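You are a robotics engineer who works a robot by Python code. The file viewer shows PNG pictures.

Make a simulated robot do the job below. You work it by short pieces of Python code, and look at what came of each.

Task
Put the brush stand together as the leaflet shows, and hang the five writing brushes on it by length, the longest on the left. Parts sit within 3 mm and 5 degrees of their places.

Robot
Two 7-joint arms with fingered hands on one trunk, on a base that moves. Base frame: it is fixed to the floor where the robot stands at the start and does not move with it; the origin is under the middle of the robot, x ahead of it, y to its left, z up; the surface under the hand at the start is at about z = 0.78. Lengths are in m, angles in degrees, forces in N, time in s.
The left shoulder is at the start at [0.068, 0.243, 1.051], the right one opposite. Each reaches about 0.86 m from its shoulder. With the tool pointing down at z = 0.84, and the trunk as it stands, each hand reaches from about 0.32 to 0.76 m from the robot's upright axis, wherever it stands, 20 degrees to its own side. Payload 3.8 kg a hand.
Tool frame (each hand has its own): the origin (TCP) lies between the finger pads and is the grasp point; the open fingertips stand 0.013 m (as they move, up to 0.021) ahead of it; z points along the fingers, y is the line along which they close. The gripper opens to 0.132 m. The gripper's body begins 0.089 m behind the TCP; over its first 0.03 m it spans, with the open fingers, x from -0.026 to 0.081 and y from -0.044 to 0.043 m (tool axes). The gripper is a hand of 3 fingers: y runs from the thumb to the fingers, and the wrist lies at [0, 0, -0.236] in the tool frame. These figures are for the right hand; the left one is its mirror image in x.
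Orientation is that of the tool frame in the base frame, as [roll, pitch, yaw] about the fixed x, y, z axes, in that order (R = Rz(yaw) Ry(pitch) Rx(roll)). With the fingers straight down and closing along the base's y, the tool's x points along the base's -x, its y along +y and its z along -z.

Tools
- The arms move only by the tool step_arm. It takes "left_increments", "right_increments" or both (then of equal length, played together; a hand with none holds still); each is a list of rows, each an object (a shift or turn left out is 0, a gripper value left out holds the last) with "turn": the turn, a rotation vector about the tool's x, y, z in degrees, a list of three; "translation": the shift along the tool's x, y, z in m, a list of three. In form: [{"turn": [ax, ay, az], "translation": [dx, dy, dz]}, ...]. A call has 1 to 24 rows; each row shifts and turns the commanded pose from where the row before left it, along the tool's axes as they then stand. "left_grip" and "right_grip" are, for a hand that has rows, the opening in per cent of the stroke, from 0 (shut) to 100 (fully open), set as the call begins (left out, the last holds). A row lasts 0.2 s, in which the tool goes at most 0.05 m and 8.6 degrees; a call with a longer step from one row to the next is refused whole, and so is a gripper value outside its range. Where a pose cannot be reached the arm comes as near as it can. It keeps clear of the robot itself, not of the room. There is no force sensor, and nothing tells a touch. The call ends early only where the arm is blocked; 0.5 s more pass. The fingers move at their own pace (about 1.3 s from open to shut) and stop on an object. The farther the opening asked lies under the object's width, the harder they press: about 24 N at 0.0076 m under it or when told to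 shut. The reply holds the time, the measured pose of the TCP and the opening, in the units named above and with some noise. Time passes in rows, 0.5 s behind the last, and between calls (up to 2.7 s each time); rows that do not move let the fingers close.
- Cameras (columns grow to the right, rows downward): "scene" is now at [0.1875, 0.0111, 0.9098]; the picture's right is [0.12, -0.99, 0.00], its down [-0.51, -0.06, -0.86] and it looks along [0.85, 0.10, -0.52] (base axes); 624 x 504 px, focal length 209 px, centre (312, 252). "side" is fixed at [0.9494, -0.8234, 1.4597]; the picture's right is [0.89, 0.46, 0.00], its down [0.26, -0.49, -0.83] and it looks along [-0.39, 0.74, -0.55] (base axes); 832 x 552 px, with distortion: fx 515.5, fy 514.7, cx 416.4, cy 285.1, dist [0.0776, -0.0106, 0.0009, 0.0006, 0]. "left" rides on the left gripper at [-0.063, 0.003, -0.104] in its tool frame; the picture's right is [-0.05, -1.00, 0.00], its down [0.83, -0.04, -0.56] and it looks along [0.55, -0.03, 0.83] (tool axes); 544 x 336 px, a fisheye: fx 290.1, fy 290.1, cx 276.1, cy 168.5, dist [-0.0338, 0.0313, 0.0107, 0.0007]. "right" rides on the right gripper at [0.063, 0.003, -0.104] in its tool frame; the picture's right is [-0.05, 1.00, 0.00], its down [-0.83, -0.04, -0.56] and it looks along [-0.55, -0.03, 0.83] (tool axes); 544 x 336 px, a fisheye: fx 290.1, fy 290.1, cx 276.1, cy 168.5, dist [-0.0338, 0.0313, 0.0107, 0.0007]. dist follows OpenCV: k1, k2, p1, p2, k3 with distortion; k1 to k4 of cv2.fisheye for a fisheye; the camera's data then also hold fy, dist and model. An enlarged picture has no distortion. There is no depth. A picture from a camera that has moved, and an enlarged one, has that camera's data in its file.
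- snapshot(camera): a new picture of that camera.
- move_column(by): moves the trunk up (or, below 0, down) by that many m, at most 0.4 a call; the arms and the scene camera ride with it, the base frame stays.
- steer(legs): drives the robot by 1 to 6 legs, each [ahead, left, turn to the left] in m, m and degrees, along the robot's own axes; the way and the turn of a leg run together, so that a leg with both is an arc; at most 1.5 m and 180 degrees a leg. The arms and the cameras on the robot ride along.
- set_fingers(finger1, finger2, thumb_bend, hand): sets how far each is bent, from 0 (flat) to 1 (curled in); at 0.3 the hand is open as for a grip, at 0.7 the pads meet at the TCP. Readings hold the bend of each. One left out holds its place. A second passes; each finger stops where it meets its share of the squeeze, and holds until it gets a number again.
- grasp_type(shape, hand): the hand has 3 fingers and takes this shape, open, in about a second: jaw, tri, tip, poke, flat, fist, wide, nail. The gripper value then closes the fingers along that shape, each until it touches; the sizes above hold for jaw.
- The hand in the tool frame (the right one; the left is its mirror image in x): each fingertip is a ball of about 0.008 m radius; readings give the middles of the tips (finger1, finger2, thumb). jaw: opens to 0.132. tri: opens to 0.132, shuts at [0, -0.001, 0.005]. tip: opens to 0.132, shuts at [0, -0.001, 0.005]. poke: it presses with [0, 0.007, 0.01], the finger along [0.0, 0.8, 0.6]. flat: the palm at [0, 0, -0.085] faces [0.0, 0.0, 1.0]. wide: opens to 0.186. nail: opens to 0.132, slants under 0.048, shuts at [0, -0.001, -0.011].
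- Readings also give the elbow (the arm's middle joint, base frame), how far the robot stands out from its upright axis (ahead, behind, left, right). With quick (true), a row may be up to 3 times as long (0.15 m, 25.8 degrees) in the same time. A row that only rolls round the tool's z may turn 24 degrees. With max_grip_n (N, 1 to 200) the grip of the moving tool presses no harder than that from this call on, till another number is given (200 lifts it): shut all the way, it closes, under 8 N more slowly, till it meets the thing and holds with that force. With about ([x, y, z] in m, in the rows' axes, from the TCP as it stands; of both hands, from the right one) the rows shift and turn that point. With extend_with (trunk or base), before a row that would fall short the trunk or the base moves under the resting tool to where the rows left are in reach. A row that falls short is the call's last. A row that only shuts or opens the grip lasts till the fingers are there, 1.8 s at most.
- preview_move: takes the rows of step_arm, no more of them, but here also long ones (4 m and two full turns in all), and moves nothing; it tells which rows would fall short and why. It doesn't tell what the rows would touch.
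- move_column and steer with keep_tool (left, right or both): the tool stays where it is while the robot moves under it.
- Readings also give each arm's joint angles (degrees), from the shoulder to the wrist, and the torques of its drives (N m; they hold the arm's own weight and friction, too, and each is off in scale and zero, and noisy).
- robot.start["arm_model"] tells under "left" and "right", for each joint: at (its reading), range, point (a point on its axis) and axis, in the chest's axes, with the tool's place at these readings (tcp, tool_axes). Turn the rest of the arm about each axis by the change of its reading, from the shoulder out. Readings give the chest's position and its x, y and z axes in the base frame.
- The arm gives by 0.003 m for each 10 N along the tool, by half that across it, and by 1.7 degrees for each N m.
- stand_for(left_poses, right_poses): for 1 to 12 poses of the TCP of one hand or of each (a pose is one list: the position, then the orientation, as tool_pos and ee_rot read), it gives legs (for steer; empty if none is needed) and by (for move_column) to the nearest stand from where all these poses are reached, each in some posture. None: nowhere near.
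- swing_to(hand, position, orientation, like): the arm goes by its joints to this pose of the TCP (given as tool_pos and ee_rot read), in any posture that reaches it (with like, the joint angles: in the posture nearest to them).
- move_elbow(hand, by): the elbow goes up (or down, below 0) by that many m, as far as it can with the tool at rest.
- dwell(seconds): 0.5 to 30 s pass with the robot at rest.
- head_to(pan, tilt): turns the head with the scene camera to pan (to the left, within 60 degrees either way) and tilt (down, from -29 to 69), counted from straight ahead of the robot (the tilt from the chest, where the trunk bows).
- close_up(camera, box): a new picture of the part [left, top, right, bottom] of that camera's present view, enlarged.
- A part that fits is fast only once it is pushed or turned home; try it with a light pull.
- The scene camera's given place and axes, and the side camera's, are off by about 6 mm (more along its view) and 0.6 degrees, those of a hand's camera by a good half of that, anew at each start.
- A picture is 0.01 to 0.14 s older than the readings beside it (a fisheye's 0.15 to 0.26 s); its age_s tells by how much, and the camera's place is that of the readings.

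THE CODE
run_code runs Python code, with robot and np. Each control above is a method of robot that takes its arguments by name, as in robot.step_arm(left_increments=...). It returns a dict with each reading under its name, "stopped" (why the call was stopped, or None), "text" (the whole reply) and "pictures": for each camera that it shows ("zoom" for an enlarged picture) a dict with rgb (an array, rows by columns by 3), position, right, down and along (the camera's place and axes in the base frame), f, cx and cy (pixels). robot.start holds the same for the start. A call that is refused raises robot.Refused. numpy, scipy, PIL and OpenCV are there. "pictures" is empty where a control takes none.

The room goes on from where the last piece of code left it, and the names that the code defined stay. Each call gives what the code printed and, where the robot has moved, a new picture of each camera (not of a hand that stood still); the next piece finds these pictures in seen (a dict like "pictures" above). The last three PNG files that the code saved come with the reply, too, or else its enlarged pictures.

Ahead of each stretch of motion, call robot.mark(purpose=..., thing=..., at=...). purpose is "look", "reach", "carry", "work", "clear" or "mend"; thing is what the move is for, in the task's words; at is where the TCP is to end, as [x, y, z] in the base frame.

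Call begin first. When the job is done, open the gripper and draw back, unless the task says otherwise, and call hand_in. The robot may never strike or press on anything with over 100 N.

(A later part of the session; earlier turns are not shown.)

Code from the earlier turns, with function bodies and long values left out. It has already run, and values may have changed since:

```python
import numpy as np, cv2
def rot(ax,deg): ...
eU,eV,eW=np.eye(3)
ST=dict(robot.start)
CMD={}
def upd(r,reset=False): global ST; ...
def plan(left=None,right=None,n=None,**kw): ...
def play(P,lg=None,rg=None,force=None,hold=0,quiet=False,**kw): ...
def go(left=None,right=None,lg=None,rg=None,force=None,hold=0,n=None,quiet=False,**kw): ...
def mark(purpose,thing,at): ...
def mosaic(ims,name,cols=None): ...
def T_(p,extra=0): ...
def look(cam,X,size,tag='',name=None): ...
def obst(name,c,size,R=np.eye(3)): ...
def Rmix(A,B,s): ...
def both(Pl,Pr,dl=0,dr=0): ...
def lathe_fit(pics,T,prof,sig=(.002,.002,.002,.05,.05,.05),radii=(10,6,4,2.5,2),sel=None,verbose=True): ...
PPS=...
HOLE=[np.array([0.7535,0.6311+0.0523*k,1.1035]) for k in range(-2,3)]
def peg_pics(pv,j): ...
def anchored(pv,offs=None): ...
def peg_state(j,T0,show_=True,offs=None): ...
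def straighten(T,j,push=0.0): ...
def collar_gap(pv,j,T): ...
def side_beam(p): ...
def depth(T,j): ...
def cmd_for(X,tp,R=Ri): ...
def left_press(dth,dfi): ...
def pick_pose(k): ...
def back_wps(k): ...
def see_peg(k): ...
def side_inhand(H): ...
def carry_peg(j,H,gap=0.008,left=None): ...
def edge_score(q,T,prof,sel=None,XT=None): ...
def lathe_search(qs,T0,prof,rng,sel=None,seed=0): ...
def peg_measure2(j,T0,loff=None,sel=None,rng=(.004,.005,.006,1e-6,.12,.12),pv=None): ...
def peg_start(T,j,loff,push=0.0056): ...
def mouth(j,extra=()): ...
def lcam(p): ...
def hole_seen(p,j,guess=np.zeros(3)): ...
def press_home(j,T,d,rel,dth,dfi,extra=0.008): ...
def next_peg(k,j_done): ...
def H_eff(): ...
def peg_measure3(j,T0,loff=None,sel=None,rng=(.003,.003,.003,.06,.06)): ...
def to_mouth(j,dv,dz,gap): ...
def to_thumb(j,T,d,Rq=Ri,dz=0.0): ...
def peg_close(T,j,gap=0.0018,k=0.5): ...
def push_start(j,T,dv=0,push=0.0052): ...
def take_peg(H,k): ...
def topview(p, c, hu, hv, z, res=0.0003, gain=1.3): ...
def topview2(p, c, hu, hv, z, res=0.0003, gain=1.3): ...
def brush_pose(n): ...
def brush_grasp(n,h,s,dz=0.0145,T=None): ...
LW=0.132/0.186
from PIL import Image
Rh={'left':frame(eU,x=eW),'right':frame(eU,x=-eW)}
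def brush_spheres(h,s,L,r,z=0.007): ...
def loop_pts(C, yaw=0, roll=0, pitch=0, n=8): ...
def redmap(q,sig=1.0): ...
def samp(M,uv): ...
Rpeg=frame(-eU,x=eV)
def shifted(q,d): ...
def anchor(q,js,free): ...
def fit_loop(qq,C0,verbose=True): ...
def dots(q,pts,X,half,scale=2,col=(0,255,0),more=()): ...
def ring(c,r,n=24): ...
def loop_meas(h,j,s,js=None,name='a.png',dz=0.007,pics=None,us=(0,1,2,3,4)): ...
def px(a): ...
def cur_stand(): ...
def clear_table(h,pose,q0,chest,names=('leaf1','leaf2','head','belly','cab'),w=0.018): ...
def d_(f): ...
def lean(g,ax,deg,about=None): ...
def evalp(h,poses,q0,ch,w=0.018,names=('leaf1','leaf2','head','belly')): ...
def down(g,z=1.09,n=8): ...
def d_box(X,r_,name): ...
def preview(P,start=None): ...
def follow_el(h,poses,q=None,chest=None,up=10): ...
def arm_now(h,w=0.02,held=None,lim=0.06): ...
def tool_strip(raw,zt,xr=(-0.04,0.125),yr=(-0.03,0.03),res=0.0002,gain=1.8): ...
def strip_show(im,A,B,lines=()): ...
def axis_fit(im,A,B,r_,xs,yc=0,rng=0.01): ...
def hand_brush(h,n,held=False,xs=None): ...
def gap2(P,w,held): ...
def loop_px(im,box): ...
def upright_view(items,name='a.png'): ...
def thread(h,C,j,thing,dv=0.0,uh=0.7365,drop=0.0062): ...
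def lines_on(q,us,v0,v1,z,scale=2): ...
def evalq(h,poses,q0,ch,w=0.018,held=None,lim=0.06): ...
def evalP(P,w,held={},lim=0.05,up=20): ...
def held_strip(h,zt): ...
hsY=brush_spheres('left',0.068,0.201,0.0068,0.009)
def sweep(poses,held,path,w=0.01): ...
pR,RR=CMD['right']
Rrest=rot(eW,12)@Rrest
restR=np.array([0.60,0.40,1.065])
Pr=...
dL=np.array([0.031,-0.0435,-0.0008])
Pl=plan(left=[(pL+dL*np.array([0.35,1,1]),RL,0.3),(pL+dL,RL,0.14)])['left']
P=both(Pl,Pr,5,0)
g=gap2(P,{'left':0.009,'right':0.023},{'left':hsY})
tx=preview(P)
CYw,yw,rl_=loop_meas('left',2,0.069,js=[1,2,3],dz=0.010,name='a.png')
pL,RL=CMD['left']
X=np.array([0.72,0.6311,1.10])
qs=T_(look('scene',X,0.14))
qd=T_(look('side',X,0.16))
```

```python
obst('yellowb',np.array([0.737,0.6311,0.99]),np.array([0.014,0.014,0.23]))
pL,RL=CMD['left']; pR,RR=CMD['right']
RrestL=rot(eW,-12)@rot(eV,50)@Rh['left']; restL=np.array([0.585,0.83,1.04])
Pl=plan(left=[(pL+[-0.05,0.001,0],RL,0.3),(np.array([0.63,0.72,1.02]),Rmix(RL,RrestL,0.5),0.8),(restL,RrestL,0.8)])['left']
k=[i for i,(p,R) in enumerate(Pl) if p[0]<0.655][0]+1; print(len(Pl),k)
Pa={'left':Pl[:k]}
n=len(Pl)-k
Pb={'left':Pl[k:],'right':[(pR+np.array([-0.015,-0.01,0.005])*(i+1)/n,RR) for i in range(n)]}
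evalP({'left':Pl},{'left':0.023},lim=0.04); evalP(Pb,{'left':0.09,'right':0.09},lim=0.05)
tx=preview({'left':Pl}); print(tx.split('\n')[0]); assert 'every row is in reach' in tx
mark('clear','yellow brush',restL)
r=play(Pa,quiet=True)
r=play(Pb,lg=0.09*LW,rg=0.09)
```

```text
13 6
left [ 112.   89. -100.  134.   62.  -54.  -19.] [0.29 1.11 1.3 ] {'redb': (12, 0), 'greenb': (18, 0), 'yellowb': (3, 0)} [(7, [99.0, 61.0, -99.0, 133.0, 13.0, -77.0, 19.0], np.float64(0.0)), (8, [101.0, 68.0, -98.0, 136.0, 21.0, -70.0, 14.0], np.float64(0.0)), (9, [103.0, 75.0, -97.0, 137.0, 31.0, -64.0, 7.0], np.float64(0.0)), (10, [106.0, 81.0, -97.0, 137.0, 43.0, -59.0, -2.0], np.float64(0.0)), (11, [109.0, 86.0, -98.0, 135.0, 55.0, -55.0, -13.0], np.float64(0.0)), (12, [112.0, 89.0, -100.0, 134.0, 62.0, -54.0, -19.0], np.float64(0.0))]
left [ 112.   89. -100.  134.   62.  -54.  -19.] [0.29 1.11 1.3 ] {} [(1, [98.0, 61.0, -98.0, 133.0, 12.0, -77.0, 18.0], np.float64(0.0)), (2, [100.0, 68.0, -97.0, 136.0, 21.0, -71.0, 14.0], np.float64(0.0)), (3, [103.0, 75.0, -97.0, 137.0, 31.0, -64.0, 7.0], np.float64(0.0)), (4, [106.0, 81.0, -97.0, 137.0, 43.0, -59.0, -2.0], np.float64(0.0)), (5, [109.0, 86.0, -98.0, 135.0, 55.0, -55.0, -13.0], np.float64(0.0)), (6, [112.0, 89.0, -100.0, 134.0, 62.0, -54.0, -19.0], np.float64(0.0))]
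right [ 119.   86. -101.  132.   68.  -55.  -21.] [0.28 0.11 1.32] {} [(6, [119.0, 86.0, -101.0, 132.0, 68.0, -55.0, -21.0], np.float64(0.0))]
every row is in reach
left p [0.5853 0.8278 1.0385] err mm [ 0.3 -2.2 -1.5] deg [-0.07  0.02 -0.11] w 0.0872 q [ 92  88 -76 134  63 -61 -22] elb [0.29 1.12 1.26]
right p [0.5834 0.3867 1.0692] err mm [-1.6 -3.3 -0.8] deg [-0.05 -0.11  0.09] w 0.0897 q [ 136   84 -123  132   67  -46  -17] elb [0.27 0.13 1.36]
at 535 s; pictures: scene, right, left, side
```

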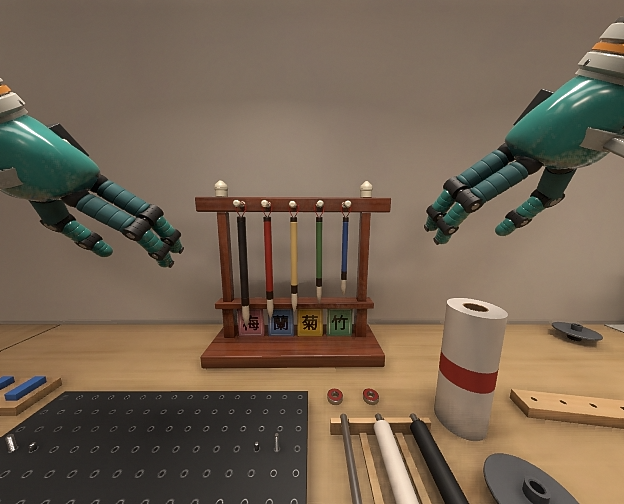

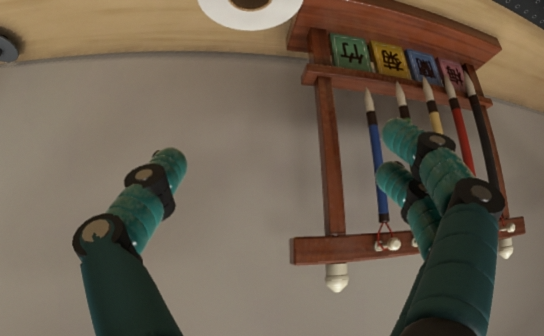

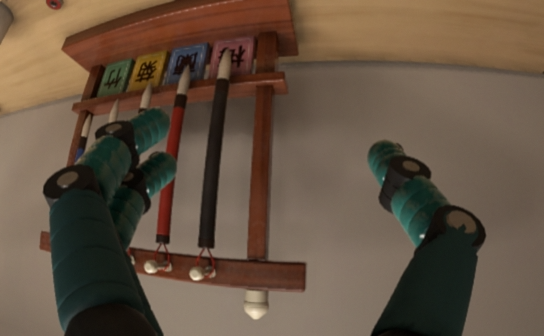

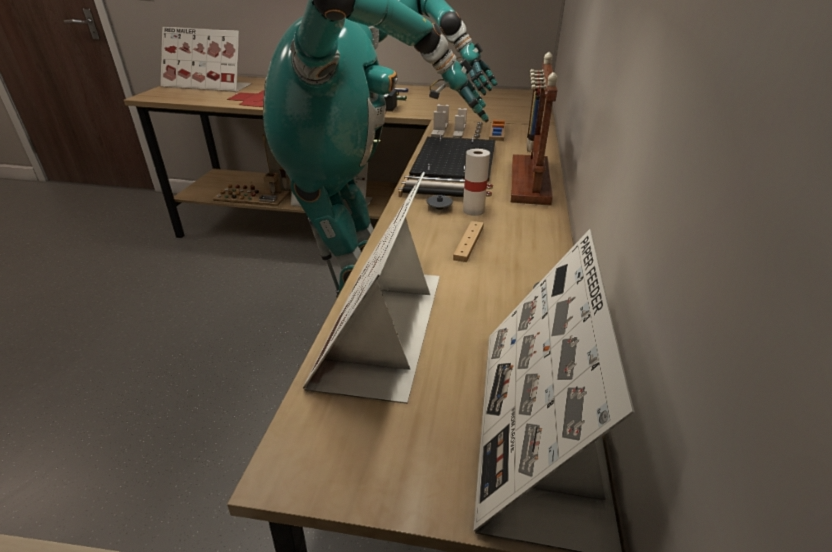

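```python
def peg_report():
    X=np.array([0.72,0.6311,1.10]); out=[]
    for j in range(5):
        qs=T_(look('scene',np.array([0.72,HOLE[j][1],1.10]),0.10))
        T=lathe_fit([qs],(HOLE[j].copy(),Rpeg),PPS,sig=[1e-5,0.003,0.003,1e-4,1e-4,1e-4],radii=(6,4,2.5,2),verbose=False)
        if isinstance(T[0],tuple): T=T[0]
        out.append(((T[0]-HOLE[j])[1:]*1e3).round(1).tolist())
    qd=T_(look('side',X,0.16))
    print('scene dv,dz',out,'side du',(anchor(qd,range(5),(1,0,1))[:,0]*1e3).round(1))
peg_report()
r=upd(robot.dwell(seconds=5))
peg_report()
a=look('scene',np.array([0.75,0.631,0.97]),0.50); b=look('side',np.array([0.75,0.63,1.08]),0.16); c=look('side',np.array([0.75,0.63,0.95]),0.55)
Image.fromarray(np.clip(a['rgb']*1.4,0,255).astype(np.uint8)).resize((1248,1008),Image.BICUBIC).save('a.png')
mosaic([Image.fromarray(np.clip(q['rgb']*1.5,0,255).astype(np.uint8)) for q in (b,c)],'b.png',2)
```

```text
scene dv,dz [[-0.5, -0.1], [-0.6, -0.0], [-0.5, -1.3], [-0.6, 0.2], [-0.6, 0.2]] side du [0.4 0.4 0.3 0.4 0.5]
scene dv,dz [[-0.5, -0.0], [-0.7, 0.1], [-0.6, -1.2], [-0.6, 0.3], [-0.6, 0.3]] side du [0.4 0.4 0.3 0.4 0.5]
at 540 s; pictures: scene, side, a.png, b.png
```

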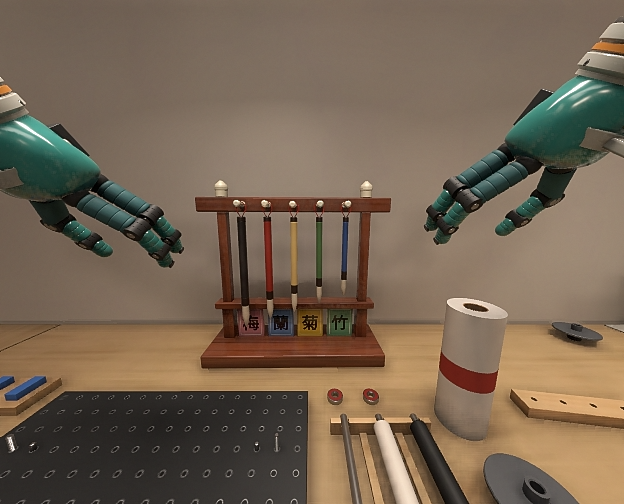

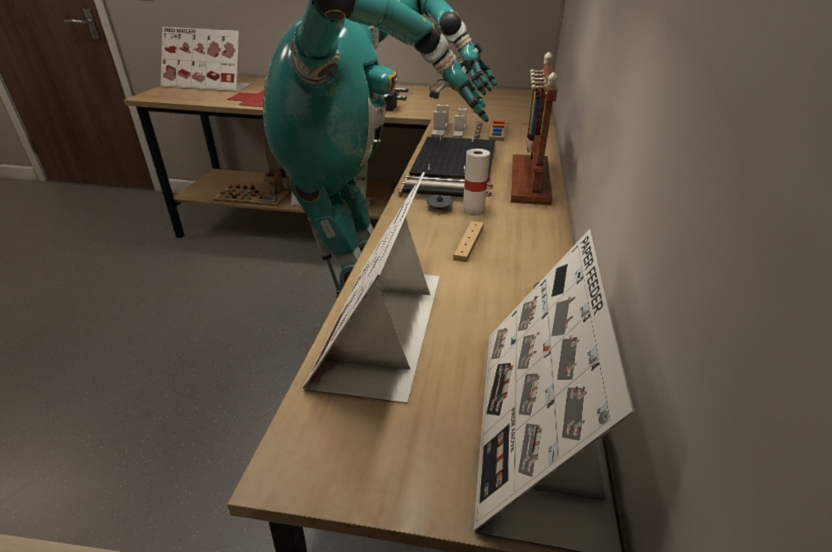

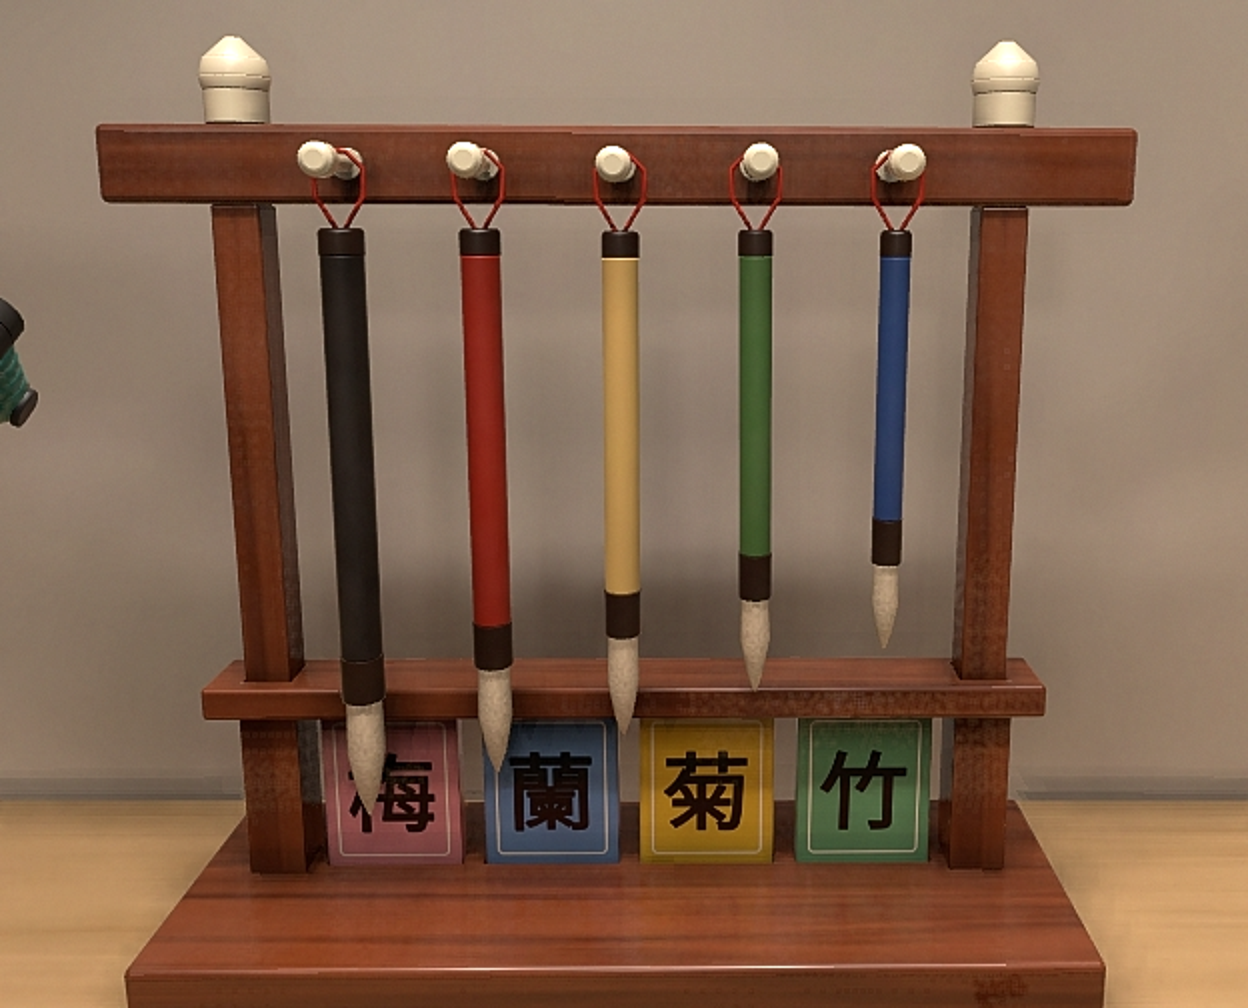

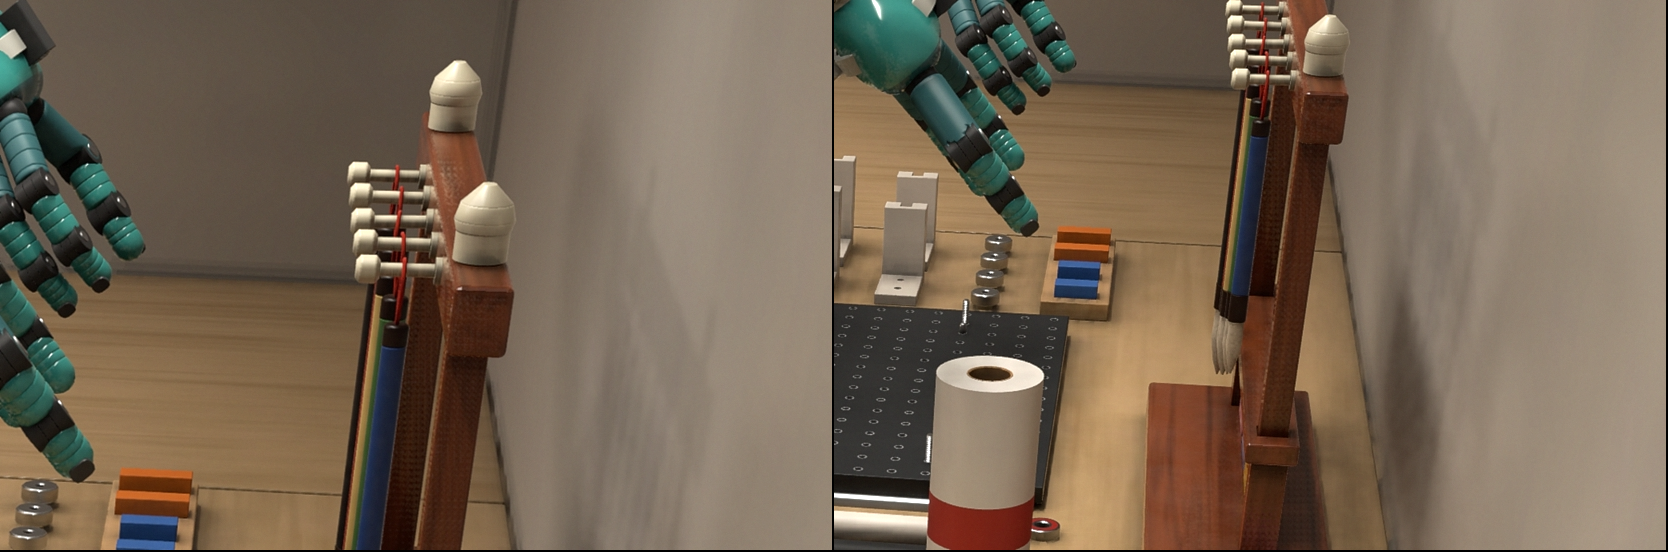

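Request:
hand_in()

```text
Handed in.
```

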